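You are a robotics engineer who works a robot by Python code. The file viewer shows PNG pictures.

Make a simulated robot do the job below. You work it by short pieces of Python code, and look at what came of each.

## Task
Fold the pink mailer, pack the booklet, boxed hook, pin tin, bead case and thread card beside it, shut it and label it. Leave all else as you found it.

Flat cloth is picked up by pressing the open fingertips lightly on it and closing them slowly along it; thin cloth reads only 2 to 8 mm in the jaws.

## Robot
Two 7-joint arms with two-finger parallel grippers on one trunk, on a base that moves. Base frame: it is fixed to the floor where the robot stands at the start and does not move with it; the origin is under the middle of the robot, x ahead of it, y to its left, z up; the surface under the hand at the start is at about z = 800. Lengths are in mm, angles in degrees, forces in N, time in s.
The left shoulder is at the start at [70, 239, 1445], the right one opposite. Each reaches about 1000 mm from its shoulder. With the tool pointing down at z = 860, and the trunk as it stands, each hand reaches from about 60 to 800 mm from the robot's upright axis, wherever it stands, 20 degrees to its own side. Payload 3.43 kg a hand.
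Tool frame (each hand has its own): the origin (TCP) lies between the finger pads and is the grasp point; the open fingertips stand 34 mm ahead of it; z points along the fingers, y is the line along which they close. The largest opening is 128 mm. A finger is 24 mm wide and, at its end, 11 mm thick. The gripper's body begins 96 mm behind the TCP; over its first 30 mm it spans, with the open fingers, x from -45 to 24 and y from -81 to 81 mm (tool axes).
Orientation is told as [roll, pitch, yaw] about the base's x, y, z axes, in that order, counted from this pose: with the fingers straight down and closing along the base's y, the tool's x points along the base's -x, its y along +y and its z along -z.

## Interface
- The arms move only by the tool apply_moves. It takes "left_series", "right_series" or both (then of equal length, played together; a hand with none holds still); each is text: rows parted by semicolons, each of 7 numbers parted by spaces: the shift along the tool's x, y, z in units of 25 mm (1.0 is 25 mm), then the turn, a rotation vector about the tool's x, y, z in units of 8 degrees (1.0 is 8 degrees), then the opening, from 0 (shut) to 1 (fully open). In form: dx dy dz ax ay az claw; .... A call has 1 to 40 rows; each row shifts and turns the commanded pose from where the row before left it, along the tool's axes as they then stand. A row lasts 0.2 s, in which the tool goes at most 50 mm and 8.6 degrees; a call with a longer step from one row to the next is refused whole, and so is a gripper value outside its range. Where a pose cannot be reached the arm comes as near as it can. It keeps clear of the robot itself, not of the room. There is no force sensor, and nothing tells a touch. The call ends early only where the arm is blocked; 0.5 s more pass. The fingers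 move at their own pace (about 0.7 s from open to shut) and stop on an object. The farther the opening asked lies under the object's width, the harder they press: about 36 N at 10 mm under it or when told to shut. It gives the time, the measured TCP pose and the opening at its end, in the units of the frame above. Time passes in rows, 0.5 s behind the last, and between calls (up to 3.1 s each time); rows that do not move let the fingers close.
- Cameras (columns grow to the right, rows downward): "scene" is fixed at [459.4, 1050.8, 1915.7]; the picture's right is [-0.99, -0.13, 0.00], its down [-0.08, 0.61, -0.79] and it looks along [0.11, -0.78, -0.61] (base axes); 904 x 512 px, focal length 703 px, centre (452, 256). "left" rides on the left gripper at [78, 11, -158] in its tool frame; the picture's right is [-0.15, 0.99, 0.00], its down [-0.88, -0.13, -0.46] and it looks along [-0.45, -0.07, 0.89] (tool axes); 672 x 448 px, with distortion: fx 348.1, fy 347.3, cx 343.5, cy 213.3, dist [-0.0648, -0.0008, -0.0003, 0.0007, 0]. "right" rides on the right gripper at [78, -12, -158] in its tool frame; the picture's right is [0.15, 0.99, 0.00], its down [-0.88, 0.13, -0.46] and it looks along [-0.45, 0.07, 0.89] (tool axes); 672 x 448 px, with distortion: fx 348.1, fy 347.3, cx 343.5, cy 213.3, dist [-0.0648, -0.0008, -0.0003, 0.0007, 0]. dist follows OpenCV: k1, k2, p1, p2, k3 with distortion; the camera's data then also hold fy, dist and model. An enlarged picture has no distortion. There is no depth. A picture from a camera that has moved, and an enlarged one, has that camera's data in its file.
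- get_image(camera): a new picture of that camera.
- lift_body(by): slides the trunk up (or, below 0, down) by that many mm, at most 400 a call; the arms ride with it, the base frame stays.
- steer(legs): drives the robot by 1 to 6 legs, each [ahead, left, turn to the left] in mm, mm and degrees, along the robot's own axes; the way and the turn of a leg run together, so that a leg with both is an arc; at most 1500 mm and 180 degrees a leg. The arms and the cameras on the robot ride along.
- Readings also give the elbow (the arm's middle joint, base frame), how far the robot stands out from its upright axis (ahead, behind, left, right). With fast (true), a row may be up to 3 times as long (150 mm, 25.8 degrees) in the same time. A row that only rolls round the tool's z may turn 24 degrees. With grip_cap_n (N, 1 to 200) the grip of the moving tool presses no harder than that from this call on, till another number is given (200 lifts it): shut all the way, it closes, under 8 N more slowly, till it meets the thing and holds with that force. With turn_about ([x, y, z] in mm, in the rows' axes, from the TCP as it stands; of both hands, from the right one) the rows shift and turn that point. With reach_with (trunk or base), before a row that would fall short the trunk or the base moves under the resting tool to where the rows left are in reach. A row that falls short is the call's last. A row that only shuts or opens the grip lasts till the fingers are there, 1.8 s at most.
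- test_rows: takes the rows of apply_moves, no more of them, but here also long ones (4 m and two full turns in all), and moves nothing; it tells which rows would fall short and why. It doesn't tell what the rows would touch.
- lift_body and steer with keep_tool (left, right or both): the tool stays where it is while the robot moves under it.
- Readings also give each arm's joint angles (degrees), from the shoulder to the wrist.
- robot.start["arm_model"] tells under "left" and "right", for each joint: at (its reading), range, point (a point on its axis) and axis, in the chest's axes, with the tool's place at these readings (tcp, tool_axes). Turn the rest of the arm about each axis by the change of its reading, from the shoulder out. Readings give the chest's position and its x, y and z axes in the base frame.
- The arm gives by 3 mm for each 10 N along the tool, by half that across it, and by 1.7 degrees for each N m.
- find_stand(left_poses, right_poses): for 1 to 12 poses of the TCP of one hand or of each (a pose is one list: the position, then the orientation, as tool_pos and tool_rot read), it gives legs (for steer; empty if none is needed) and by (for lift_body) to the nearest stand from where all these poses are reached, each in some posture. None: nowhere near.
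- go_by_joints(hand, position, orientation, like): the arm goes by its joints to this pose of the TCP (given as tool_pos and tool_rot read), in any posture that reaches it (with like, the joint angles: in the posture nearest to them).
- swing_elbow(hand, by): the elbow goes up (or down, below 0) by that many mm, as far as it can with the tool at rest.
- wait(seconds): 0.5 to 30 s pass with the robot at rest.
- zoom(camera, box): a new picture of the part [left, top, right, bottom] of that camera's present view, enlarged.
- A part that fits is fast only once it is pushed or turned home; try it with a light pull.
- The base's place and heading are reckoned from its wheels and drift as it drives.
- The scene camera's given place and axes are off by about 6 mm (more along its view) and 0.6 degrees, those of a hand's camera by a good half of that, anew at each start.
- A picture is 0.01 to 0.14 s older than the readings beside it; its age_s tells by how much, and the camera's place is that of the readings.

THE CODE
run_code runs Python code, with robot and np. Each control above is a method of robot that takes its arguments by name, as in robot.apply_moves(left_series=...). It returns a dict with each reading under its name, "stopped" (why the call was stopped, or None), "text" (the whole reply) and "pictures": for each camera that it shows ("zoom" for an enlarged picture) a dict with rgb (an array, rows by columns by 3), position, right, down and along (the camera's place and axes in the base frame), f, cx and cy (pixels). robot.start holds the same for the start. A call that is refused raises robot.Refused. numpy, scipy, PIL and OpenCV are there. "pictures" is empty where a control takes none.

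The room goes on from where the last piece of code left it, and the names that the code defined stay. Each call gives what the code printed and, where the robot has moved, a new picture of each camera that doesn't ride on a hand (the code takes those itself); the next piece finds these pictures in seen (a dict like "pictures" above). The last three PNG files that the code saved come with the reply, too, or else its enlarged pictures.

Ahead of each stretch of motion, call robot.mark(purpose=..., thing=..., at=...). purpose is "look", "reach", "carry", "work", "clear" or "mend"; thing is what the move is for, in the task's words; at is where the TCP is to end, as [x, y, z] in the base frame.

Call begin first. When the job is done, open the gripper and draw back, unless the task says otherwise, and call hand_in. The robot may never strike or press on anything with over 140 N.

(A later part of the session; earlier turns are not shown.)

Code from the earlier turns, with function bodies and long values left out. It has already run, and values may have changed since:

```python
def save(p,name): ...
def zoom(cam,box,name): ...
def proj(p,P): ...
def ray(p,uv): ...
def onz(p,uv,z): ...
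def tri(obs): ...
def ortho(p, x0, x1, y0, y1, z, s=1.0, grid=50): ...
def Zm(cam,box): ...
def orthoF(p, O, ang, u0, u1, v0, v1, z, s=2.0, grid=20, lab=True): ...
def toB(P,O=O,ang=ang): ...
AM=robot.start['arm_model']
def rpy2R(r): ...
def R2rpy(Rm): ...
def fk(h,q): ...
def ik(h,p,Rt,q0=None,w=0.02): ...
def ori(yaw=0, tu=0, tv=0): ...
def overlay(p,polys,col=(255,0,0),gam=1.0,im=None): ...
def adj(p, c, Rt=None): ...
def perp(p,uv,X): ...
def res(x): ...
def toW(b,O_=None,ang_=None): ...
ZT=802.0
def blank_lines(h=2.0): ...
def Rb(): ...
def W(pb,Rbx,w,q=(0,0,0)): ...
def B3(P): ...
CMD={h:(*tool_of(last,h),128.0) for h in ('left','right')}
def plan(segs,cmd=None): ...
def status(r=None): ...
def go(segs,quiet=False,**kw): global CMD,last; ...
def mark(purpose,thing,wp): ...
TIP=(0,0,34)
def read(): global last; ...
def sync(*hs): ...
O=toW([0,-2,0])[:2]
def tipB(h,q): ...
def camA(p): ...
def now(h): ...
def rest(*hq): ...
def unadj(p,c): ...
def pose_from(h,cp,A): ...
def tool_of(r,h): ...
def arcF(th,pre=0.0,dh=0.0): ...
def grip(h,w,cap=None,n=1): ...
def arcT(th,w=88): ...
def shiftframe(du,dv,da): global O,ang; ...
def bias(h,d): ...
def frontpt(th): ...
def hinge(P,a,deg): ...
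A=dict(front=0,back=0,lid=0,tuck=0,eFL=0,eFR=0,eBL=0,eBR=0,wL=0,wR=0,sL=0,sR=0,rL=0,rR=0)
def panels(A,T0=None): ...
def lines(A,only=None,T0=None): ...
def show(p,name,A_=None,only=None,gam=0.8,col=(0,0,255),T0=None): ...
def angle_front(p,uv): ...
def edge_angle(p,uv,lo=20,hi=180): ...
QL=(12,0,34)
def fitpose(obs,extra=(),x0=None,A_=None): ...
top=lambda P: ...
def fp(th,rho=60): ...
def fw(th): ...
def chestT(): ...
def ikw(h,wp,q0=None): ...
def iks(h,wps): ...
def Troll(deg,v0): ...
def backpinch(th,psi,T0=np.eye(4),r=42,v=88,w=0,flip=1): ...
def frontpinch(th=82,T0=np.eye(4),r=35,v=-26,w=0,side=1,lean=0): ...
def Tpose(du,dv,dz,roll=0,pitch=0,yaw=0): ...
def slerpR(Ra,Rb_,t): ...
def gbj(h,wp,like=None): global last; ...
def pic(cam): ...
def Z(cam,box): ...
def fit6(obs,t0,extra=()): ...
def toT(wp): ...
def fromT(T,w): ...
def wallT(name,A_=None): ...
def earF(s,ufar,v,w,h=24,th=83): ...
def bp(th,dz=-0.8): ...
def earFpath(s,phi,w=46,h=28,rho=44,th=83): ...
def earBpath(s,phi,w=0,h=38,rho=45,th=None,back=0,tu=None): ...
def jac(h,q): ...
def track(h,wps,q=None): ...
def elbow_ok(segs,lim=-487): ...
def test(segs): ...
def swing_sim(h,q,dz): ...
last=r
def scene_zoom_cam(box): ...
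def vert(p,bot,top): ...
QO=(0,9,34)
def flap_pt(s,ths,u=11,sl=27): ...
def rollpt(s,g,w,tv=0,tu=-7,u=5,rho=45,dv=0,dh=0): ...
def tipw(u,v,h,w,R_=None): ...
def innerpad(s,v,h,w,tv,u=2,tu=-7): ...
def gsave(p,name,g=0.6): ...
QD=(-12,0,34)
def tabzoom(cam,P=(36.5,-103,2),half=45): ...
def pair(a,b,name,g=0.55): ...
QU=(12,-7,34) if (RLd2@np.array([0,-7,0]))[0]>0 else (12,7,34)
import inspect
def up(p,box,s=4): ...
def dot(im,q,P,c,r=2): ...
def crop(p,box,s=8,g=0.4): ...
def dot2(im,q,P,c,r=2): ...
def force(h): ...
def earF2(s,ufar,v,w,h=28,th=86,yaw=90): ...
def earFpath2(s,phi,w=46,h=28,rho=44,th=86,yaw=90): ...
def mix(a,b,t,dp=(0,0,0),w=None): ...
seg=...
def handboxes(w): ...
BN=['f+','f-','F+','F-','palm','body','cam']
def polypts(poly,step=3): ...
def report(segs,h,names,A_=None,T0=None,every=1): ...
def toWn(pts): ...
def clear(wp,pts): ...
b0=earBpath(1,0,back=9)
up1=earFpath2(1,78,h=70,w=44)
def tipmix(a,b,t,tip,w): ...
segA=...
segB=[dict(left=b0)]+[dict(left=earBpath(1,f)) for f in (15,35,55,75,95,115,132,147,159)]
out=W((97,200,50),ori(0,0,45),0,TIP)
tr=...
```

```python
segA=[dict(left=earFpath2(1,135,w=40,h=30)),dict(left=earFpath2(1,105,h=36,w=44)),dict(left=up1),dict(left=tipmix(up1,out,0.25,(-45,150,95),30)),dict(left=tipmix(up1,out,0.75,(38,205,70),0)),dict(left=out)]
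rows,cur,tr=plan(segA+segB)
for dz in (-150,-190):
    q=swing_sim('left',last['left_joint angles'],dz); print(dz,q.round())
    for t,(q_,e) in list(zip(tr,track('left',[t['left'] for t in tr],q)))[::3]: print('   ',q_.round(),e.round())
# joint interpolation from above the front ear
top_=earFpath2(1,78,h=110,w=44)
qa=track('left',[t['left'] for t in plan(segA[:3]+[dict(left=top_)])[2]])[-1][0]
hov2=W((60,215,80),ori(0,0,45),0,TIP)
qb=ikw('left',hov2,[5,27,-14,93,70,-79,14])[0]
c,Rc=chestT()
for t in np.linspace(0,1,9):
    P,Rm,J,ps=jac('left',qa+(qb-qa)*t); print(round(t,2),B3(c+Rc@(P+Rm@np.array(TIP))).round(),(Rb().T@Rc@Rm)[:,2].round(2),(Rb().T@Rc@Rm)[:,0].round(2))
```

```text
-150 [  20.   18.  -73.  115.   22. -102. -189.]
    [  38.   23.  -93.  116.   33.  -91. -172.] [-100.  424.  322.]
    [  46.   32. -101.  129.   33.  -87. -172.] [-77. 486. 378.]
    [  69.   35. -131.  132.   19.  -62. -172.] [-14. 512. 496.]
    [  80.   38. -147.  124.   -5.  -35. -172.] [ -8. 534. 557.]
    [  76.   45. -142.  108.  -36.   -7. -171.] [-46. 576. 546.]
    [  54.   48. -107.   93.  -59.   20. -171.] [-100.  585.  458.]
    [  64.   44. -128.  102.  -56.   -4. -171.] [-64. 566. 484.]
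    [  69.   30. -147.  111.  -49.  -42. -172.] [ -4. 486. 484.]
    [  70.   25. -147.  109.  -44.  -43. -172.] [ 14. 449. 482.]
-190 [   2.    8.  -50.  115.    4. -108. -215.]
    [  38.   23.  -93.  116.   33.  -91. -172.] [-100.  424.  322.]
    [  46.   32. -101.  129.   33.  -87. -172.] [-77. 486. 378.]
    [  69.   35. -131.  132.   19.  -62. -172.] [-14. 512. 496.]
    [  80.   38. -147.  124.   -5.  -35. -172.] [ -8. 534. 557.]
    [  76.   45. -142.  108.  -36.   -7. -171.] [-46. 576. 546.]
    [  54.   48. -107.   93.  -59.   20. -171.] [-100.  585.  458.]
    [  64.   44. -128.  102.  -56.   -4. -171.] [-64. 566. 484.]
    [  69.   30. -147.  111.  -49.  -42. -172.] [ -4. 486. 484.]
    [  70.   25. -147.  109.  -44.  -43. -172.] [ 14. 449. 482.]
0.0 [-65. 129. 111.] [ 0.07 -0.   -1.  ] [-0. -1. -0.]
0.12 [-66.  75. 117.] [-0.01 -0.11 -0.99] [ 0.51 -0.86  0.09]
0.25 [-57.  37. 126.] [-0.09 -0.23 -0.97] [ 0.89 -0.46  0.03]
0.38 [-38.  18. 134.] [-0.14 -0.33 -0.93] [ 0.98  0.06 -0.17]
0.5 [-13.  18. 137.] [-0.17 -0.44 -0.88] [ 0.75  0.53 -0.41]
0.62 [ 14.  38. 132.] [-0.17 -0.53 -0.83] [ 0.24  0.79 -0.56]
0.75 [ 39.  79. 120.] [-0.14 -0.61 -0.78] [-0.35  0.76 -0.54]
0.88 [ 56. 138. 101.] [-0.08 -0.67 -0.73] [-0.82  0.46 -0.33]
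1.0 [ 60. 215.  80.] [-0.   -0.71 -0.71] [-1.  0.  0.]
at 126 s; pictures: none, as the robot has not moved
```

```python
def tipW(tip,R_,w): return W(tip,R_,w,TIP)
segA=[dict(left=earFpath2(1,135,w=40,h=30)),dict(left=earFpath2(1,105,h=36,w=44)),dict(left=up1),dict(left=tipW((-68,140,95),ori(98,-2,0),40))]
segR=[dict(left=tipW((-68,165,100),ori(180,0,0),20),a=22),dict(left=tipW((-25,195,95),ori(270,0,10),0),a=22),dict(left=tipW((50,208,70),ori(345,0,38),0),a=20),dict(left=out,a=10)]
print(test(segA+segR+segB))
rows,cur,tr=plan(segA+segR+segB)
for t,(q_,e) in list(zip(tr,track('left',[t['left'] for t in tr])))[::2]: print('   ',q_.round(),e.round())
report(segA+segR+segB[:1],'left',['eFL','eBL','wL','lid','tuck'])
```

```text
31 rows: every row is in reach
True
    [  58.   17. -119.  116.   41.  -76. -152.] [ -1. 386. 413.]
    [  62.   23. -119.  126.   41.  -79. -151.] [  0. 431. 440.]
    [  62.   26. -116.  130.   44.  -81. -145.] [ -4. 450. 448.]
    [  54.   31. -106.  130.   44.  -87. -112.] [-43. 481. 413.]
    [ 46.  35. -95. 131.  43. -92. -79.] [-85. 504. 384.]
    [ 39.  39. -84. 129.  45. -89. -54.] [-124.  535.  374.]
    [ 31.  43. -73. 128.  45. -86. -27.] [-164.  557.  364.]
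    [ 24.  46. -61. 123.  53. -77.  -5.] [-201.  577.  362.]
    [ 17.  48. -49. 112.  68. -64.  11.] [-239.  590.  359.]
    [ 14.  45. -43. 100.  80. -57.  19.] [-249.  577.  342.]
    [ 15.  40. -43.  93.  83. -56.  21.] [-234.  547.  321.]
    [ 13.  39. -44.  97.  78. -53.  25.] [-247.  542.  313.]
    [  4.  41. -43. 106.  64. -42.  31.] [-300.  554.  309.]
    [ -3.  37. -41. 111.  46. -37.  37.] [-343.  527.  287.]
    [ -2.  33. -41. 110.  43. -40.  38.] [-338.  504.  273.]
    [ -0.  31. -42. 108.  43. -41.  39.] [-325.  488.  265.]
0 [-56.  84.  31.] {'eFL': (11.2, 'f+'), 'eBL': (97.8, 'f-'), 'wL': (68.3, 'palm'), 'lid': (68.3, 'palm'), 'tuck': (74.9, 'palm')}
1 [-53. 108.  37.] {'eFL': (-4.9, 'f-'), 'eBL': (92.9, 'f-'), 'wL': (65.8, 'palm'), 'lid': (65.8, 'palm'), 'tuck': (71.3, 'palm')}
2 [-62. 129.  71.] {'eFL': (7.2, 'f-'), 'eBL': (104.2, 'f-'), 'wL': (77.2, 'palm'), 'lid': (77.6, 'palm'), 'tuck': (78.4, 'palm')}
3 [-65. 134.  83.] {'eFL': (20.6, 'f-'), 'eBL': (108.7, 'f-'), 'wL': (78.9, 'palm'), 'lid': (79.8, 'palm'), 'tuck': (80.8, 'palm')}
4 [-68. 140.  95.] {'eFL': (33.9, 'f+'), 'eBL': (114.5, 'f-'), 'wL': (83.5, 'palm'), 'lid': (85.1, 'palm'), 'tuck': (85.4, 'palm')}
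5 [-68. 146.  96.] {'eFL': (33.3, 'f+'), 'eBL': (116.5, 'f-'), 'wL': (88.7, 'palm'), 'lid': (97.4, 'cam'), 'tuck': (77.6, 'cam')}
6 [-68. 153.  97.] {'eFL': (33.2, 'f+'), 'eBL': (122.4, 'f-'), 'wL': (85.0, 'cam'), 'lid': (80.2, 'cam'), 'tuck': (52.1, 'cam')}
7 [-68. 159.  99.] {'eFL': (38.4, 'f+'), 'eBL': (130.3, 'f-'), 'wL': (87.1, 'cam'), 'lid': (82.4, 'cam'), 'tuck': (56.9, 'cam')}
8 [-68. 165. 100.] {'eFL': (46.9, 'f+'), 'eBL': (135.3, 'f+'), 'wL': (87.3, 'cam'), 'lid': (82.9, 'cam'), 'tuck': (58.2, 'cam')}
9 [-60. 171.  99.] {'eFL': (51.7, 'f+'), 'eBL': (122.9, 'f+'), 'wL': (94.6, 'cam'), 'lid': (100.0, 'palm'), 'tuck': (91.7, 'cam')}
10 [-52. 177.  98.] {'eFL': (56.1, 'f+'), 'eBL': (113.8, 'f+'), 'wL': (77.2, 'palm'), 'lid': (80.7, 'palm'), 'tuck': (81.0, 'palm')}
11 [-43. 183.  97.] {'eFL': (61.7, 'f+'), 'eBL': (107.6, 'f+'), 'wL': (65.6, 'palm'), 'lid': (83.1, 'palm'), 'tuck': (83.7, 'palm')}
12 [-34. 189.  96.] {'eFL': (69.4, 'f+'), 'eBL': (103.9, 'f+'), 'wL': (66.1, 'palm'), 'lid': (75.2, 'palm'), 'tuck': (74.6, 'palm')}
13 [-25. 195.  95.] {'eFL': (77.6, 'f-'), 'eBL': (98.6, 'f+'), 'wL': (61.4, 'palm'), 'lid': (86.0, 'palm'), 'tuck': (87.0, 'palm')}
14 [ -8. 198.  88.] {'eFL': (77.8, 'f-'), 'eBL': (79.2, 'f+'), 'wL': (64.1, 'palm'), 'lid': (114.9, 'palm'), 'tuck': (118.4, 'palm')}
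15 [ 10. 201.  82.] {'eFL': (80.5, 'f-'), 'eBL': (61.9, 'f+'), 'wL': (74.3, 'F+'), 'lid': (112.3, 'f-'), 'tuck': (128.6, 'palm')}
16 [ 29. 204.  76.] {'eFL': (90.6, 'f-'), 'eBL': (49.3, 'f+'), 'wL': (67.5, 'f-'), 'lid': (103.3, 'f-'), 'tuck': (116.8, 'palm')}
17 [ 50. 208.  70.] {'eFL': (99.5, 'f-'), 'eBL': (38.8, 'f-'), 'wL': (61.4, 'f-'), 'lid': (101.7, 'f-'), 'tuck': (125.3, 'palm')}
18 [ 73. 204.  60.] {'eFL': (107.1, 'f-'), 'eBL': (27.8, 'f-'), 'wL': (62.2, 'f-'), 'lid': (98.0, 'f-'), 'tuck': (133.8, 'palm')}
19 [ 97. 200.  50.] {'eFL': (120.7, 'f-'), 'eBL': (24.1, 'f-'), 'wL': (67.2, 'f-'), 'lid': (96.8, 'f-'), 'tuck': (141.8, 'palm')}
20 [ 96. 176.  43.] {'eFL': (105.6, 'f-'), 'eBL': (10.1, 'f-'), 'wL': (51.2, 'palm'), 'lid': (74.4, 'f-'), 'tuck': (118.1, 'palm')}
21 [ 95. 151.  36.] {'eFL': (94.5, 'f-'), 'eBL': (8.8, 'f-'), 'wL': (25.7, 'palm'), 'lid': (54.9, 'f-'), 'tuck': (95.1, 'palm')}
at 126 s; pictures: scene
```

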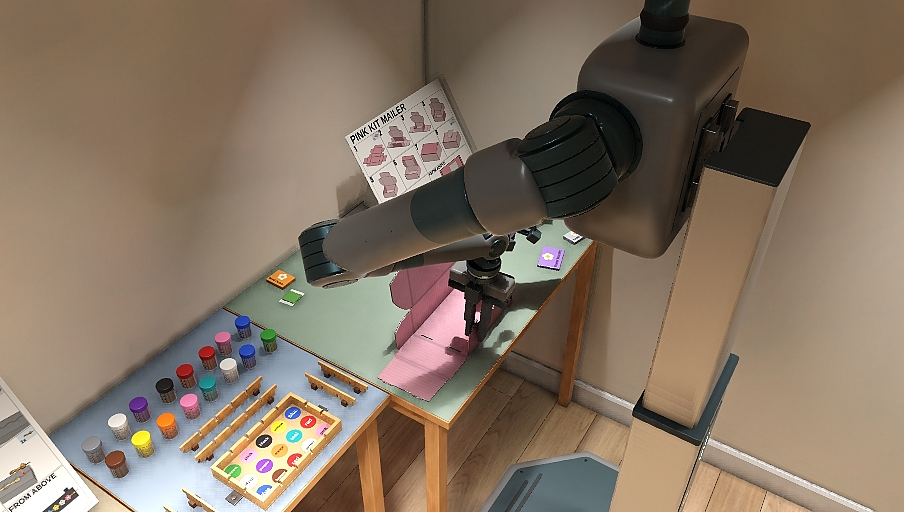

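```python
mark('clear','mailer: left front ear',segA[-1]['left'])
go(segA,quiet=True)
mark('reach','mailer: left back ear',out)
go(segR,fast=True)
pl=pic('left'); show(pl,'a.png',gam=0.7); pr=pic('right'); show(pr,'b.png',gam=0.6)
```

```text
t 131.4 15 rows
left tcp [ 96.1 224.4  76. ] err [-0.9  0.4  2. ] rot err [ 0.4  0.5 -0.4] w 0.2 /0 q [15, 43, -42, 94, 85, -57, 20] elb [-173.  566.  331.]
right tcp [  -3.3 -105.6   36.5] err [ 0.9 -2.1  8.8] rot err [0.3 0.2 0.1] w 13.9 /14 q [3, 22, -40, 113, 15, -95, 41] elb [-296. -321.  240.]
at 131 s; pictures: scene, a.png, b.png
```

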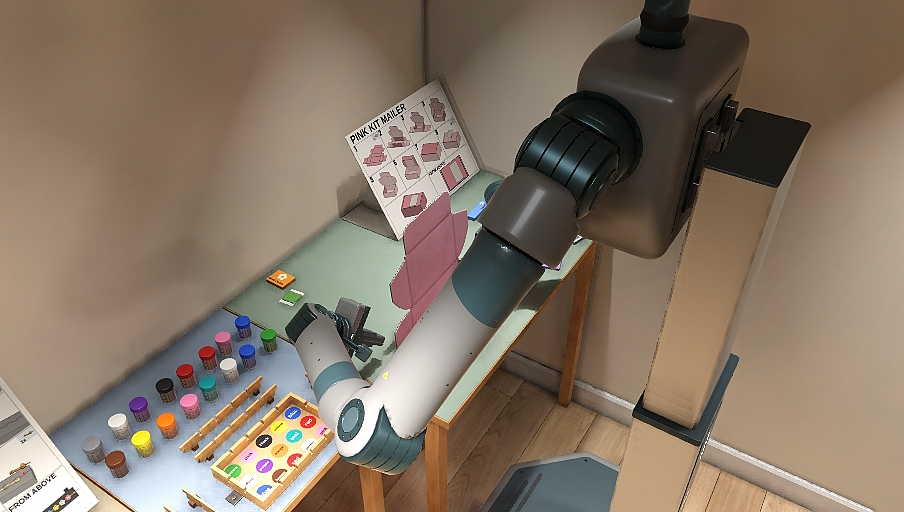

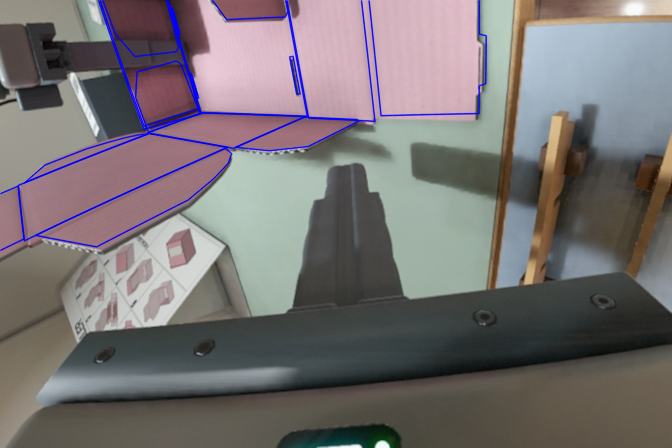

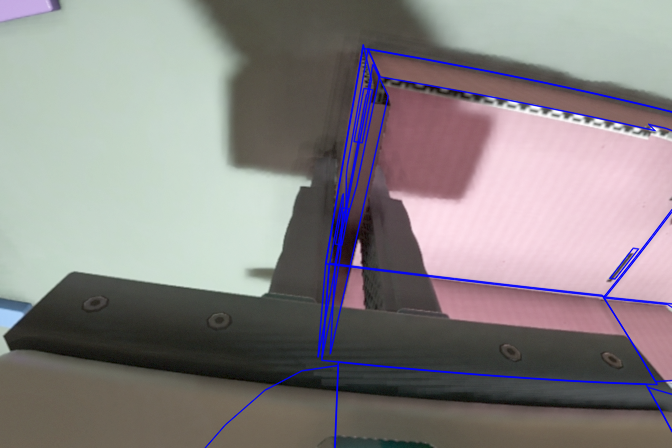

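```python
endB=earBpath(1,160)
segB=[dict(left=earBpath(1,0,back=7))]+[dict(left=earBpath(1,f)) for f in (15,35,55,75,95,115,132,147)]+[dict(left=endB),dict(left=endB,n=1)]
mark('work','mailer: left back ear',endB)
if test(segB): go(segB)
A['eBL']=160
pl=pic('left'); show(pl,'a.png',gam=0.7); pr=pic('right'); show(pr,'b.png',gam=0.6)
```

```text
12 rows: every row is in reach
t 134.1 12 rows
left tcp [34.4 90.  64.8] err [-1.6 -1.2  2.4] rot err [ 0.4  0.9 -0.2] w 0.2 /0 q [0, 30, -42, 109, 42, -43, 40] elb [-264.  493.  265.]
right tcp [  -3.2 -105.6   36.4] err [ 1.  -2.1  8.7] rot err [0.4 0.2 0.1] w 14.0 /14 q [3, 22, -40, 113, 15, -95, 40] elb [-296. -321.  240.]
at 134 s; pictures: scene, a.png, b.png
```

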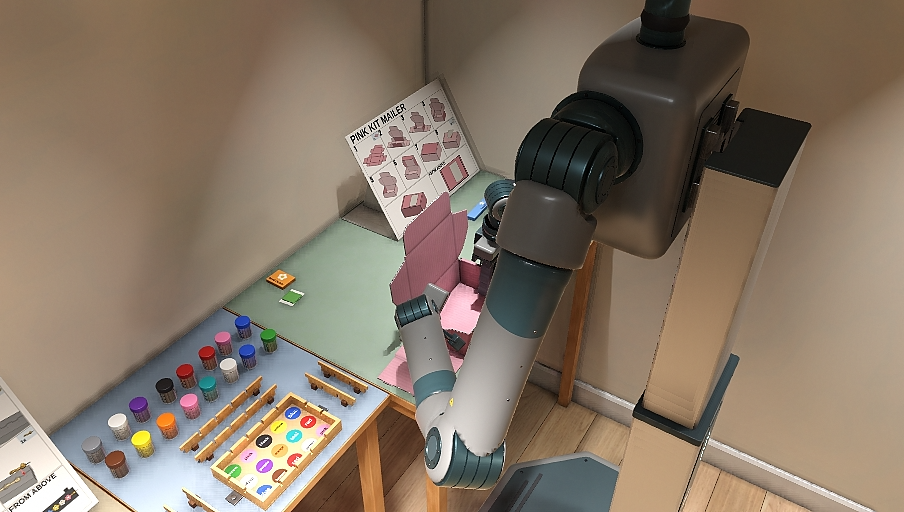

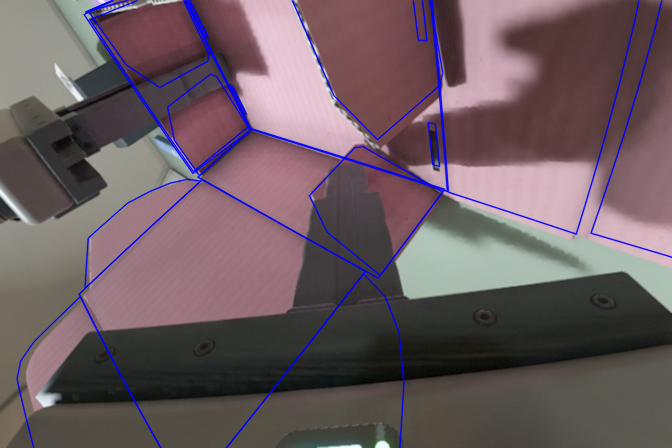

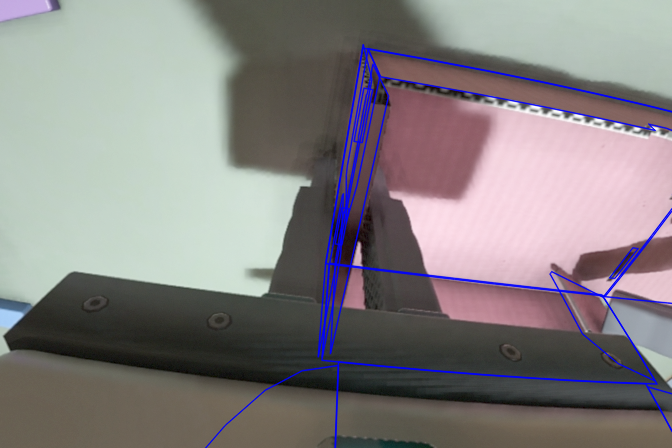

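```python
print(QO,QD,QL,QU); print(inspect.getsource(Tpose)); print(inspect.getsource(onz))
ps=pic('scene')
for uv in ((305,379),(365,396),(308,376),(350,404),(314,388)):
    print(uv,[B3(onz(ps,uv,ZT+h)).round() for h in (0,35)])
A['eBL']=83; A['back']=85; A['front']=88
QI=(0,-11,34)
def lf(v,h,tv=30,w=0,u=8,tu=-7): return W((u,v,h),ori(0,tu,tv),w,(0,-w/2-11,34))
fork=tipw(0,-103.5,9,10.8)
T7=Troll(8.5,-110)
print((T7@np.array([0,256,1,1])))
tipd=Tpose(T7,fork) if list(inspect.signature(Tpose).parameters)[0].startswith('T') else Tpose(fork,T7)
seg=[dict(left=earBpath(1,138)),dict(left=earBpath(1,112)),dict(left=earBpath(1,85,back=5),right=tipw(0,-103.5,2,14)),
     dict(left=lf(175,62,40,u=18,tu=-15),right=fork),dict(left=lf(250,66,33)),dict(left=lf(272,45),right=mix(fork,tipd,.5)),dict(left=lf(270,22),right=tipd)]
print(test(seg)); report(seg,'left',['eFL','eBL','wL','iL'])
```

```text
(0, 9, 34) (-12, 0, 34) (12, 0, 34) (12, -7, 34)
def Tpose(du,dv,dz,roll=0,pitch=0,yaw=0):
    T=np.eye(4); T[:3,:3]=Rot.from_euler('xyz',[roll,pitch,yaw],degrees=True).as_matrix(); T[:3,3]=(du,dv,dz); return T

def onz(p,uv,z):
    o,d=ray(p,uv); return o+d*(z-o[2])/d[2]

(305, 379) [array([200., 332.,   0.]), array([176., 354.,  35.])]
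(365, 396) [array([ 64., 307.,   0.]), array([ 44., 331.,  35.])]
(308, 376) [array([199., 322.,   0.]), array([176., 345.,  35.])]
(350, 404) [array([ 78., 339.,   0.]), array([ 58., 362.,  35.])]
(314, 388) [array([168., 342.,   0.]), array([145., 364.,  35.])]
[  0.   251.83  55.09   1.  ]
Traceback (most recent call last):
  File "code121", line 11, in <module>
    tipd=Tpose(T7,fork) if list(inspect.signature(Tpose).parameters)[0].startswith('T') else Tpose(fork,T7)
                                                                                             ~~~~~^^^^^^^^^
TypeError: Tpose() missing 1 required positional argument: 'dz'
at 134 s; pictures: none, as the robot has not moved
```

```python
def Tw(T,wp):
    p,Rm,w=wp; pb=(T@np.r_[B3(p),1])[:3]; return (toW(pb),Rb()@T[:3,:3]@Rb().T@Rm,w)
T7=Troll(8,-110); tipd=Tw(T7,fork)
seg1=[dict(left=earBpath(1,138)),dict(left=earBpath(1,112)),dict(left=earBpath(1,85,back=5),right=tipw(0,-103.5,2,14))]
seg2=[dict(left=lf(170,58,40,u=20,tu=-15),right=fork),dict(left=lf(250,62,33)),dict(left=lf(270,48),right=mix(fork,tipd,.4)),dict(left=lf(270,24),right=tipd,n=2)]
print(test(seg1+seg2)); report(seg1+seg2,'left',['eFL','eBL','wL','iL'])
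mark('clear','mailer: left back ear',seg1[-1]['left']); go(seg1,quiet=True)
mark('reach','mailer: left side wall',seg2[-1]['left']); go(seg2)
pl=pic('left'); show(pl,'a.png',gam=0.7,T0=Troll(7,-110)); pr=pic('right'); show(pr,'b.png',gam=0.6,T0=Troll(7,-110))
```

```text
right elbow nearest the wall: -348 at row 10; end [  2.  24. -35. 114.  23. -90.  38.] [-319. -348.  247.]
10 rows: every row is in reach
True
0 [34. 80. 41.] {'eFL': (16.7, 'F+'), 'eBL': (-4.7, 'f+'), 'wL': (39.6, 'f-'), 'iL': (62.0, 'palm')}
1 [28. 98. 42.] {'eFL': (13.9, 'f-'), 'eBL': (-5.3, 'f-'), 'wL': (43.7, 'f-'), 'iL': (62.7, 'palm')}
2 [ 29. 125.  42.] {'eFL': (22.3, 'f-'), 'eBL': (2.9, 'f-'), 'wL': (45.2, 'f-'), 'iL': (57.7, 'F+')}
3 [ 25. 152.  46.] {'eFL': (34.3, 'f-'), 'eBL': (28.7, 'f-'), 'wL': (54.1, 'f-'), 'iL': (44.9, 'f+')}
4 [ 21. 178.  51.] {'eFL': (57.1, 'f-'), 'eBL': (55.1, 'f-'), 'wL': (66.8, 'f-'), 'iL': (40.2, 'f+')}
5 [ 15. 219.  53.] {'eFL': (95.7, 'f-'), 'eBL': (95.6, 'f-'), 'wL': (94.6, 'f-'), 'iL': (44.0, 'f+')}
6 [  8. 259.  56.] {'eFL': (135.8, 'f-'), 'eBL': (136.1, 'f-'), 'wL': (119.3, 'palm'), 'iL': (49.2, 'f+')}
7 [  8. 280.  43.] {'eFL': (155.7, 'f-'), 'eBL': (156.0, 'f-'), 'wL': (126.8, 'palm'), 'iL': (46.3, 'f+')}
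8 [  8. 280.  31.] {'eFL': (155.7, 'f-'), 'eBL': (156.0, 'f-'), 'wL': (125.3, 'palm'), 'iL': (35.9, 'f-')}
9 [  8. 280.  19.] {'eFL': (155.7, 'f-'), 'eBL': (156.0, 'f-'), 'wL': (124.7, 'palm'), 'iL': (25.6, 'f-')}
t 138.0 7 rows
left tcp [  3.5 295.6  50. ] err [-0.9 -0.9  2.3] rot err [ 0.4  0.4 -0.3] w 0.2 /0 q [-1, 53, -40, 112, 59, -50, 37] elb [-254.  627.  369.]
right tcp [  -4.9 -111.7   41.3] err [-0.7 -2.2 -1.9] rot err [-0.2 -0.2 -0. ] w 10.7 /11 q [1, 25, -35, 115, 22, -89, 38] elb [-309. -341.  249.]
at 138 s; pictures: scene, a.png, b.png
```

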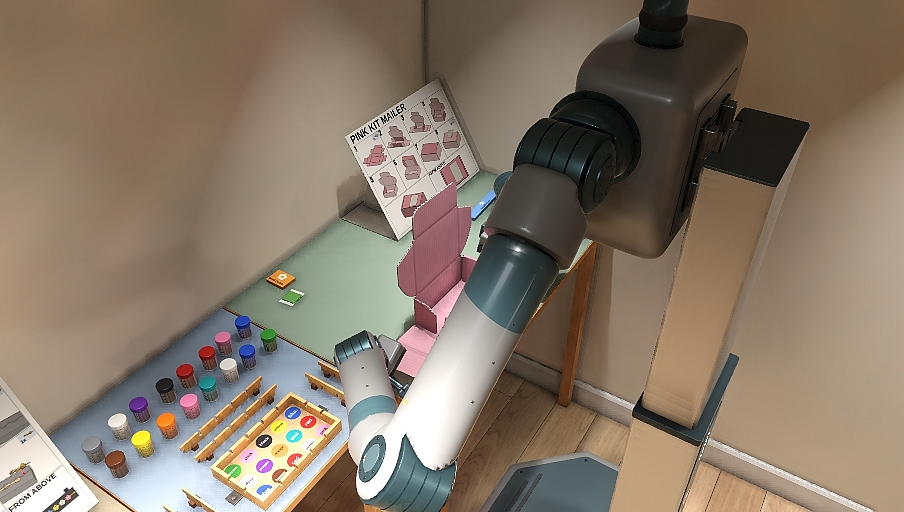

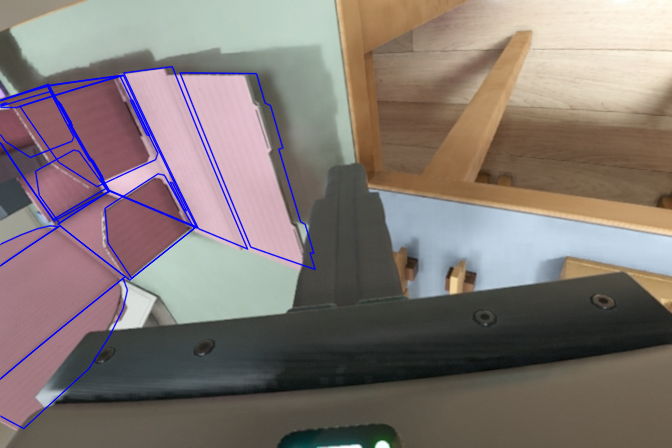

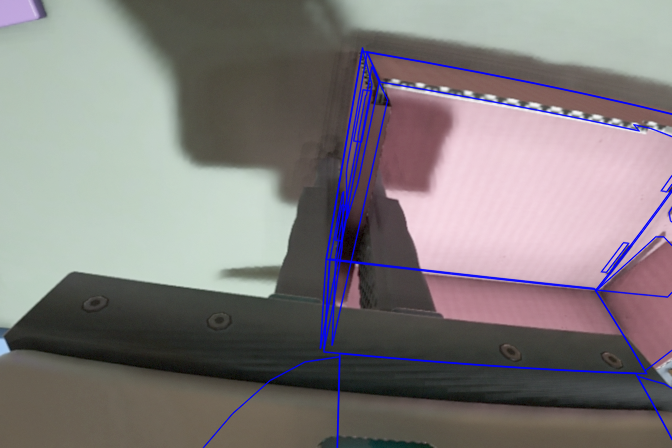

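```python
def l2(Pi,Po,u=5,tu=-7):
    tv=np.degrees(np.arctan2(Pi[1]-Po[1],Po[0]-Pi[0])); w=np.hypot(Po[0]-Pi[0],Po[1]-Pi[1])
    return W((u,Pi[0],Pi[1]),ori(0,tu,tv),w,(0,-w/2,34))
hold=tipw(0,-79.5,-3,60)
seg=[dict(left=lf(238,25)),dict(left=lf(226,41,32)),dict(left=lf(208,62,37,8),right=fork),dict(left=lf(184,87,43,30,u=6),right=tipw(0,-88,5,42)),
     dict(left=lf(160,100,49,48,u=5),right=hold),dict(left=lf(135,103,53,52,u=5)),dict(left=l2((110,97),(146,52))),dict(left=l2((88,98),(126,54))),dict(left=l2((70,98),(111.5,54)))]
def Ci(g,rho):
    t=np.radians(g); H=np.array([108.5-6*np.sin(t/2),73.5+6*np.cos(t/2)])
    return H+rho*np.array([-np.sin(t),np.cos(t)])+1.2*np.array([np.cos(t),np.sin(t)])
seg4=[dict(left=l2(Ci(g,r),(111,ho))) for g,r,ho in ((77,43,53),(92,44,49),(110,45,43),(128,45,37),(145,47,30),(160,51,24))]
print(test(seg+seg4))
report(seg+seg4,'left',['eFL','eBL','wL','lid'])
mark('work','mailer: left side wall',seg[-1]['left'])
go(seg)
A['sL']=88; A['rL']=62; A['eFL']=A['eBL']=89
pl=pic('left'); show(pl,'a.png',gam=0.7); pr=pic('right'); show(pr,'b.png',gam=0.6)
```

```text
right elbow nearest the wall: -348 at row 2; end [  4.  19. -42. 111.  13. -95.  42.] [-303. -307.  235.]
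16 rows: every row is in reach
True
0 [  8. 248.  20.] {'eFL': (123.7, 'f-'), 'eBL': (124.0, 'f-'), 'wL': (96.2, 'palm'), 'lid': (154.7, 'palm')}
1 [  8. 235.  35.] {'eFL': (111.7, 'f-'), 'eBL': (112.0, 'f-'), 'wL': (91.8, 'palm'), 'lid': (144.0, 'f-')}
2 [  9. 220.  53.] {'eFL': (93.8, 'f-'), 'eBL': (94.1, 'f-'), 'wL': (94.6, 'palm'), 'lid': (125.0, 'f-')}
3 [  7. 203.  69.] {'eFL': (75.2, 'f-'), 'eBL': (75.2, 'f-'), 'wL': (74.1, 'f-'), 'lid': (105.6, 'f-')}
4 [  7. 183.  74.] {'eFL': (60.5, 'f-'), 'eBL': (60.3, 'f-'), 'wL': (63.8, 'f-'), 'lid': (88.2, 'f-')}
5 [  7. 157.  74.] {'eFL': (43.6, 'f-'), 'eBL': (42.7, 'f-'), 'wL': (60.5, 'f-'), 'lid': (72.5, 'f-')}
6 [  6. 128.  75.] {'eFL': (31.6, 'f+'), 'eBL': (32.2, 'f+'), 'wL': (60.9, 'f-'), 'lid': (62.3, 'f-')}
7 [  6. 107.  76.] {'eFL': (11.8, 'f+'), 'eBL': (12.2, 'f+'), 'wL': (56.4, 'palm'), 'lid': (61.3, 'f-')}
8 [ 6. 91. 76.] {'eFL': (2.4, 'f+'), 'eBL': (-1.0, 'f+'), 'wL': (50.8, 'palm'), 'lid': (60.4, 'f+')}
9 [ 6. 89. 73.] {'eFL': (2.1, 'f+'), 'eBL': (-1.4, 'f+'), 'wL': (49.7, 'palm'), 'lid': (60.6, 'f-')}
10 [ 6. 87. 71.] {'eFL': (1.6, 'f+'), 'eBL': (-1.6, 'f+'), 'wL': (49.2, 'palm'), 'lid': (57.7, 'palm')}
11 [ 6. 86. 63.] {'eFL': (0.9, 'f+'), 'eBL': (-1.9, 'f+'), 'wL': (48.6, 'palm'), 'lid': (53.9, 'palm')}
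12 [ 6. 86. 53.] {'eFL': (0.1, 'f+'), 'eBL': (-1.6, 'f+'), 'wL': (48.4, 'palm'), 'lid': (52.1, 'palm')}
13 [ 5. 89. 43.] {'eFL': (-0.7, 'f+'), 'eBL': (-2.1, 'f+'), 'wL': (48.4, 'palm'), 'lid': (51.1, 'palm')}
14 [ 5. 93. 34.] {'eFL': (-1.3, 'f+'), 'eBL': (-2.2, 'f+'), 'wL': (48.3, 'palm'), 'lid': (50.2, 'palm')}
15 [ 5. 98. 26.] {'eFL': (-1.8, 'f+'), 'eBL': (-2.5, 'f+'), 'wL': (48.4, 'palm'), 'lid': (49.5, 'palm')}
t 140.4 9 rows
left tcp [  1.9 111.7 100.2] err [-0.8 -3.8  1. ] rot err [0.2 0.8 0.1] w 60.4 /60 q [4, 38, -44, 115, 57, -50, 43] elb [-242.  542.  294.]
right tcp [ -2.5 -84.1  36.5] err [ 1.6 -4.6  5.8] rot err [ 0.3 -0.1 -0. ] w 60.0 /60 q [4, 20, -41, 112, 13, -96, 41] elb [-288. -301.  238.]
at 140 s; pictures: scene, a.png, b.png
```

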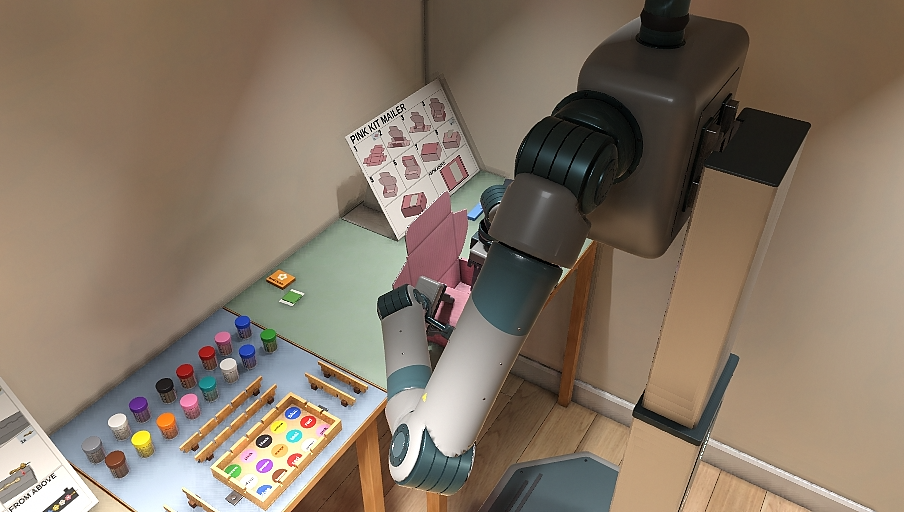

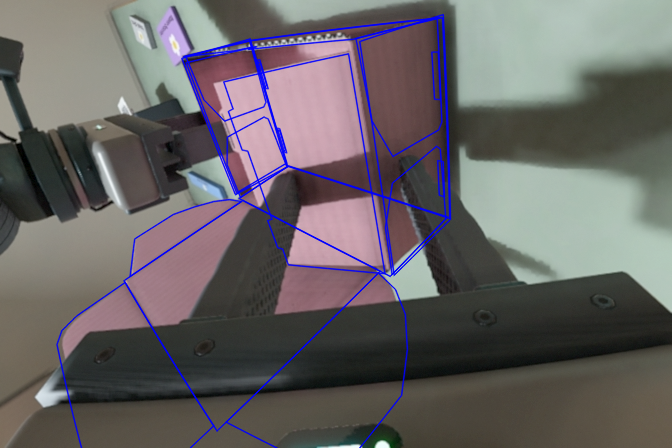

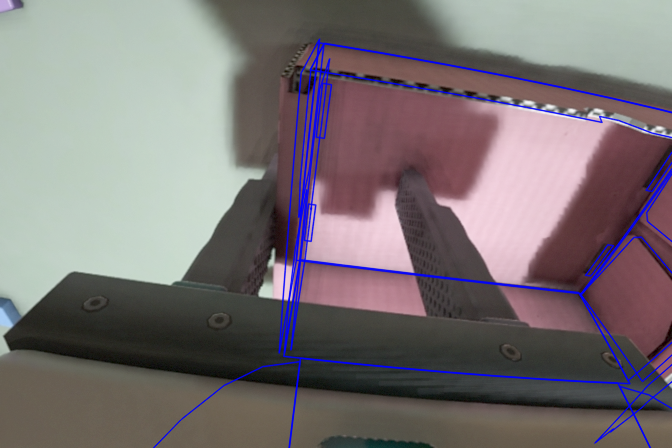

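```python
def ltip(v,h,w,tv=0,u=3): return W((u,v,h),ori(0,-7,tv),w,TIP)
seg=seg4+[dict(left=ltip(102.5,16,16,3),right=tipw(0,-81,8,60)),dict(left=ltip(105,12,0,0),right=tipw(0,-82,50,45)),dict(left=ltip(105,10,0,0),right=tipw(-5,-78,90,25))]
mark('work','mailer: left inner wall',seg[-1]['left'])
if test(seg): go(seg,grip_cap_n=12)
A['sL']=90; A['rL']=180; A['eFL']=A['eBL']=90
pl=pic('left'); show(pl,'a.png',gam=0.6); pr=pic('right'); show(pr,'b.png',gam=0.6)
c=proj(pl,toW((-62,103,70))); zl=Z('left',[c[0]-45,c[1]-45,c[0]+45,c[1]+45])
zr=tabzoom('right',(38,101,3),32); pair(zl,zr,'c.png',0.45)
```

```text
right elbow nearest the wall: -309 at row 9; end [   7.   19.  -40.  124.   16. -111.   44.] [-279. -306.  238.]
10 rows: every row is in reach
t 143.2 10 rows
left tcp [ -0.8 102.4  44.9] err [ 0.4 -2.6  1.2] rot err [ 0.6  0.8 -0.1] w 32.7 /0 q [14, 19, -59, 111, 16, -98, 66] elb [-175.  404.  246.]
right tcp [ -8.4 -80.8 120.8] err [ 0.8 -2.8 -2.9] rot err [ 0.2 -0.2  0.1] w 42.0 /25 q [6, 19, -40, 125, 15, -111, 43] elb [-274. -298.  234.]
at 144 s; pictures: scene, a.png, b.png, c.png
```

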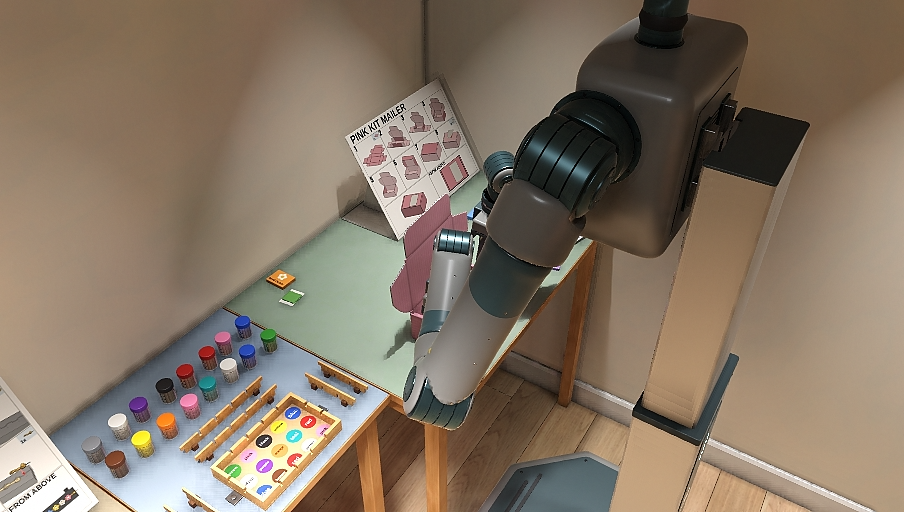

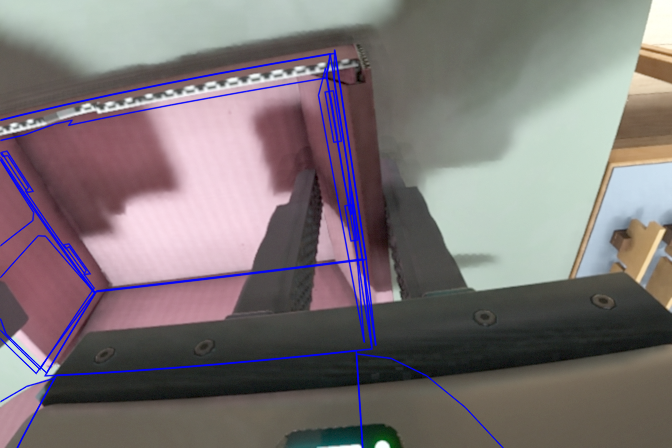

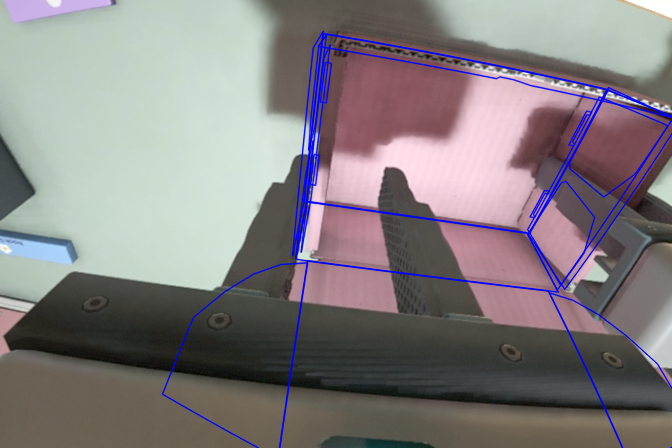

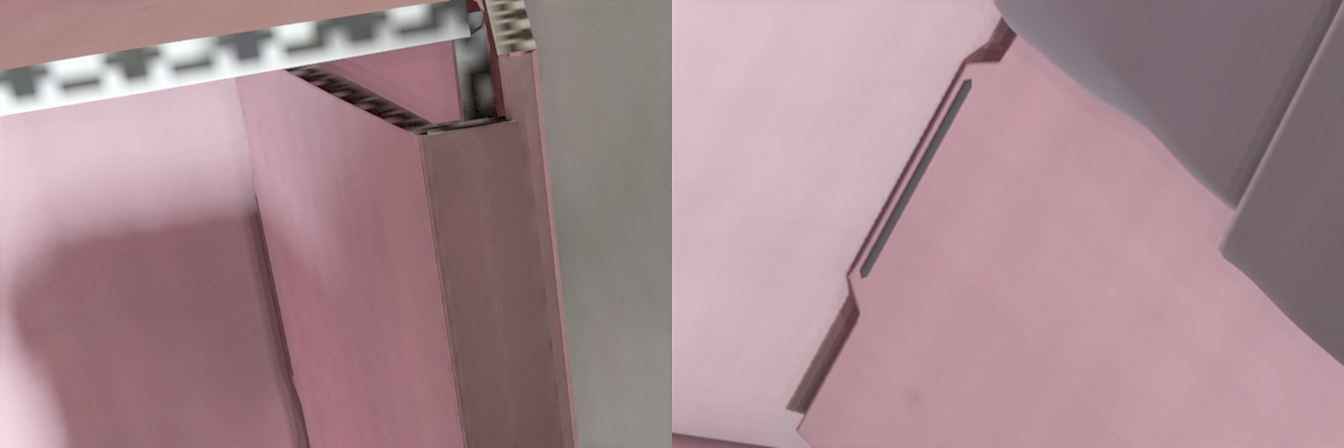

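```python
r=robot.get_image(camera='left'); print(r['text'][:700])
pl=pic('left'); show(pl,'a.png',gam=0.6); pr=pic('right'); show(pr,'b.png',gam=0.6)
c=proj(pl,toW((-62,103,70))); zl=Z('left',[c[0]-45,c[1]-45,c[0]+45,c[1]+45])
zr=tabzoom('right',(38,101,3),32); pair(zl,zr,'c.png',0.45)
```

```text
taken
at 144 s; pictures: a.png, b.png, c.png
```

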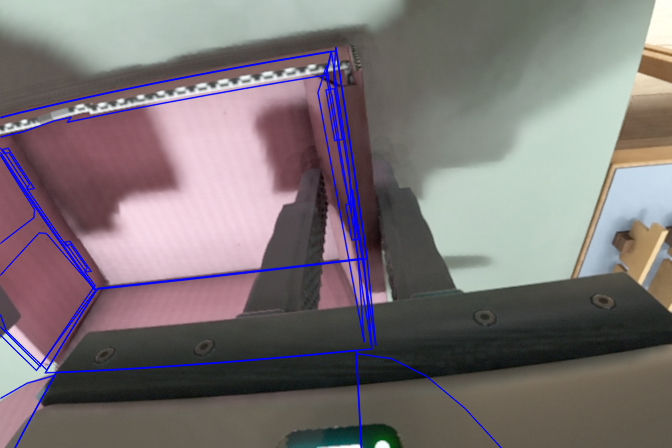

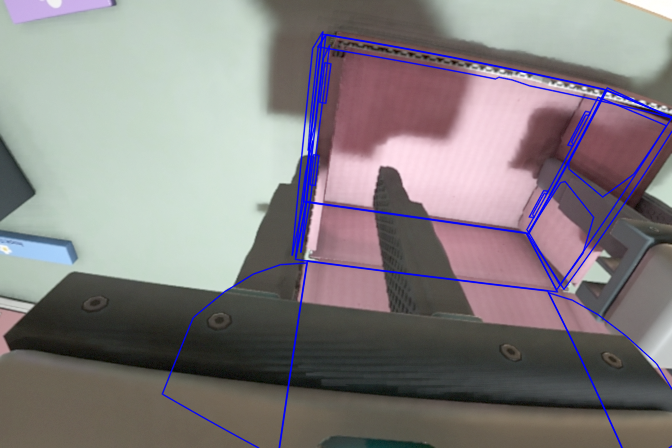

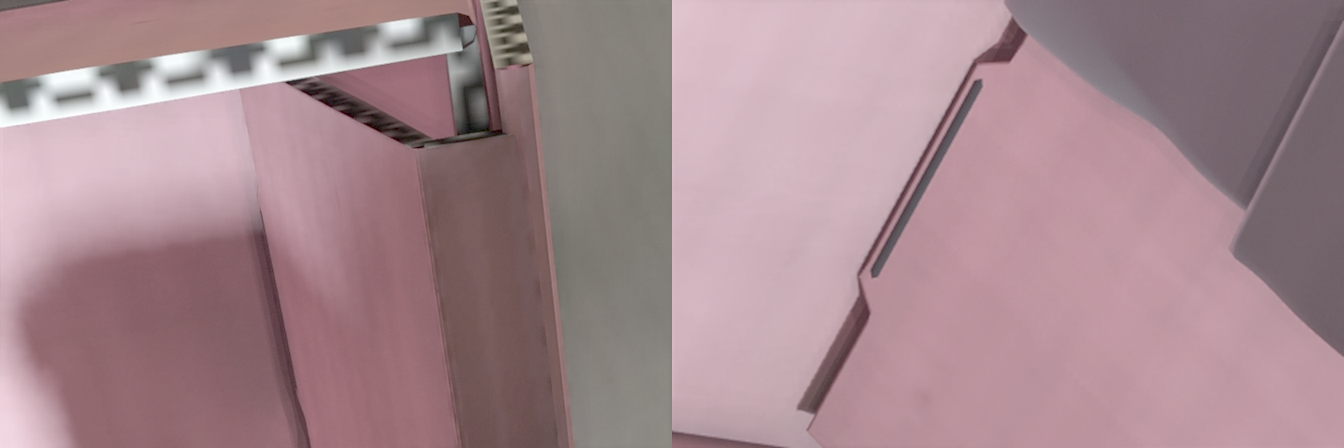

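```python
wp=ltip(105,9,4.5)
mark('work','mailer: left tabs into their slots',wp)
go([dict(left=wp,n=3,jump=True)],grip_cap_n=200)
pl=pic('left'); show(pl,'a.png',gam=0.6); pr=pic('right'); show(pr,'b.png',gam=0.6)
c=proj(pl,toW((-62,103,70))); zl=Z('left',[c[0]-45,c[1]-45,c[0]+45,c[1]+45])
zr=tabzoom('right',(38,101,3),32); pair(zl,zr,'c.png',0.45)
```

```text
t 145.9 3 rows
left tcp [ -1.  102.2  45.1] err [ 0.1 -2.8  2.4] rot err [ 0.4  0.7 -0.1] w 8.8 /4 q [14, 19, -59, 111, 16, -98, 66] elb [-175.  404.  246.]
right tcp [ -8.  -80.8 120.5] err [ 1.2 -2.8 -3.2] rot err [-0.1 -0.   0. ] w 27.2 /25 q [6, 19, -40, 125, 15, -111, 44] elb [-267. -301.  234.]
at 146 s; pictures: scene, a.png, b.png, c.png
```

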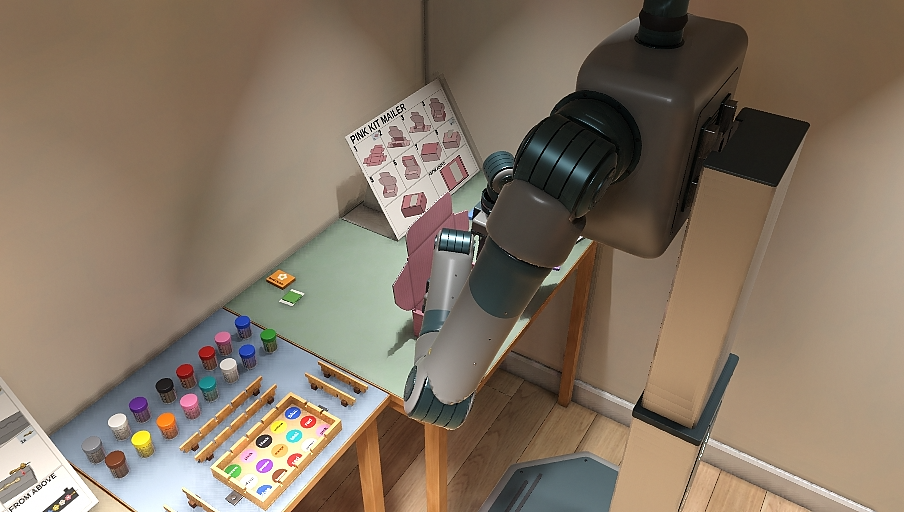

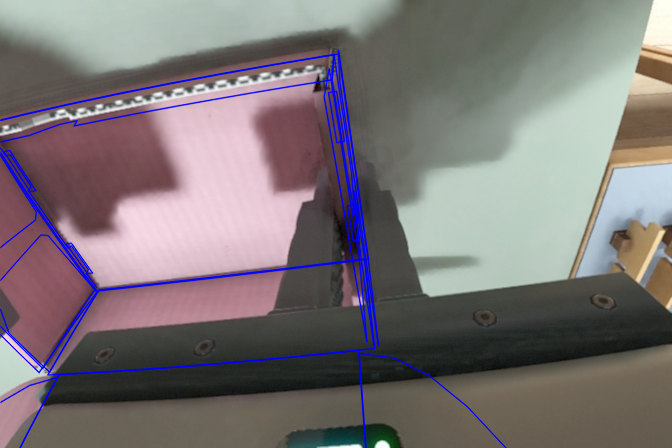

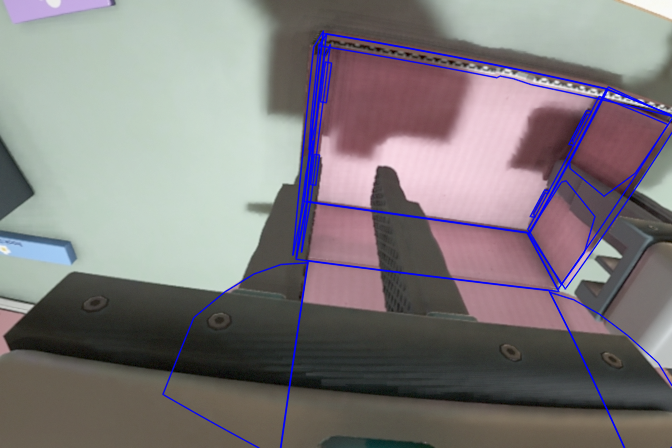

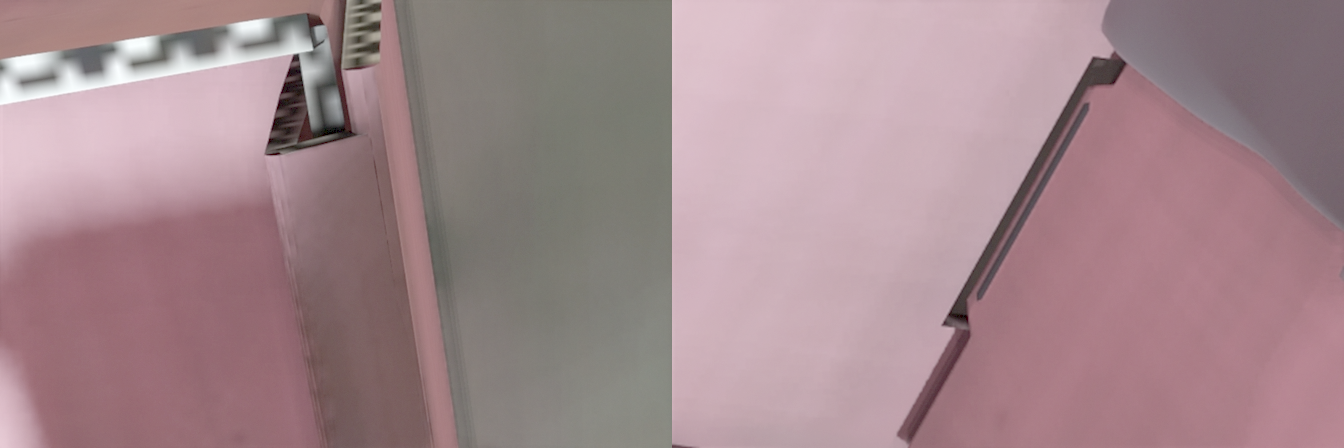

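```python
obs=[(zr,(943-672,325),(51,100,2.5)),(zr,(1094-672,57),(22,100,2.5)),(zl,(268,153),(-67,101.3,75.5)),(zl,(361,68),(-69.5,108.5,72))]
x=fitpose(obs)
def frame(z,xhint):
    z=np.array(z,float); z/=np.linalg.norm(z); x=np.array(xhint,float); x-=z*(x@z); x/=np.linalg.norm(x); return np.column_stack([x,np.cross(z,x),z])
RRp=frame((0.65,0.65,-0.39),(-0.68,0.73,0.09)); print(RRp.round(2))
QP=(0,-10,33)
hovR=W((-47,101,88),RRp,0,QP)
seg=[dict(right=mix(CMD['right'],hovR,0.5,(-12,-20,8),w=0)),dict(right=hovR)]
print(test(seg+[dict(right=W((-47,102,52),RRp,0,QP))]))
report(seg+[dict(right=W((-47,102,73),RRp,0,QP))],'right',['front','sR','sL','lid'])
rows,cur,tr=plan(seg)
for q_,e in track('right',[t['right'] for t in tr])[::2]: print(q_.round(),e.round())
```

```text
du,dv,da [-0.6  -0.66  1.13] {} res [-0.2 -0.2 -0.3  0.1 -0.5 -0.2  0.  -0.2  0.   0.3  0.9 -0.1]
[[-0.68  0.34  0.65]
 [ 0.73  0.21  0.65]
 [ 0.09  0.92 -0.39]]
right elbow nearest the wall: -191 at row 1; end [-35. -11.  -8. 109.  58. -43.  10.] [-564. -102.  278.]
11 rows: every row is in reach
True
0 [-12. -62.  91.] {'front': (48.9, 'f-'), 'sR': (29.2, 'f-'), 'sL': (150.2, 'f+'), 'lid': (75.0, 'palm')}
1 [-18. -47.  92.] {'front': (41.5, 'f-'), 'sR': (44.5, 'f-'), 'sL': (137.2, 'f+'), 'lid': (82.0, 'f+')}
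2 [-25. -32.  93.] {'front': (35.2, 'f-'), 'sR': (61.0, 'f-'), 'sL': (124.7, 'f+'), 'lid': (88.3, 'f+')}
3 [-31. -17.  95.] {'front': (30.3, 'f-'), 'sR': (74.8, 'F-'), 'sL': (112.8, 'f+'), 'lid': (94.9, 'f+')}
4 [-37.  -2.  97.] {'front': (27.3, 'f-'), 'sR': (84.5, 'F-'), 'sL': (101.3, 'f+'), 'lid': (101.7, 'f+')}
5 [-38.  20.  97.] {'front': (25.3, 'f-'), 'sR': (73.1, 'palm'), 'sL': (80.6, 'f+'), 'lid': (103.0, 'f+')}
6 [-39.  42.  96.] {'front': (24.2, 'f-'), 'sR': (55.9, 'palm'), 'sL': (61.7, 'f+'), 'lid': (104.3, 'f+')}
7 [-41.  63.  96.] {'front': (23.4, 'f-'), 'sR': (52.4, 'palm'), 'sL': (44.3, 'f-'), 'lid': (105.8, 'f+')}
8 [-42.  83.  97.] {'front': (22.6, 'f-'), 'sR': (67.9, 'palm'), 'sL': (24.7, 'f-'), 'lid': (107.5, 'f+')}
9 [-43. 104.  97.] {'front': (22.0, 'f-'), 'sR': (93.1, 'palm'), 'sL': (14.0, 'f-'), 'lid': (109.3, 'f+')}
10 [-43. 105.  82.] {'front': (9.1, 'f-'), 'sR': (92.5, 'palm'), 'sL': (-0.5, 'f-'), 'lid': (108.0, 'f+')}
[  -6.    2.  -20.  127.    3. -110.   22.] [-369. -191.  214.]
[-14.  -1. -13. 130.  11. -99.  26.] [-425. -170.  220.]
[-22.  -4.  -8. 131.  21. -87.  27.] [-483. -149.  235.]
[-29.  -9.  -6. 127.  30. -71.  25.] [-529. -118.  257.]
[-34. -12.  -6. 120.  43. -55.  20.] [-562.  -95.  278.]
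at 146 s; pictures: scene
```

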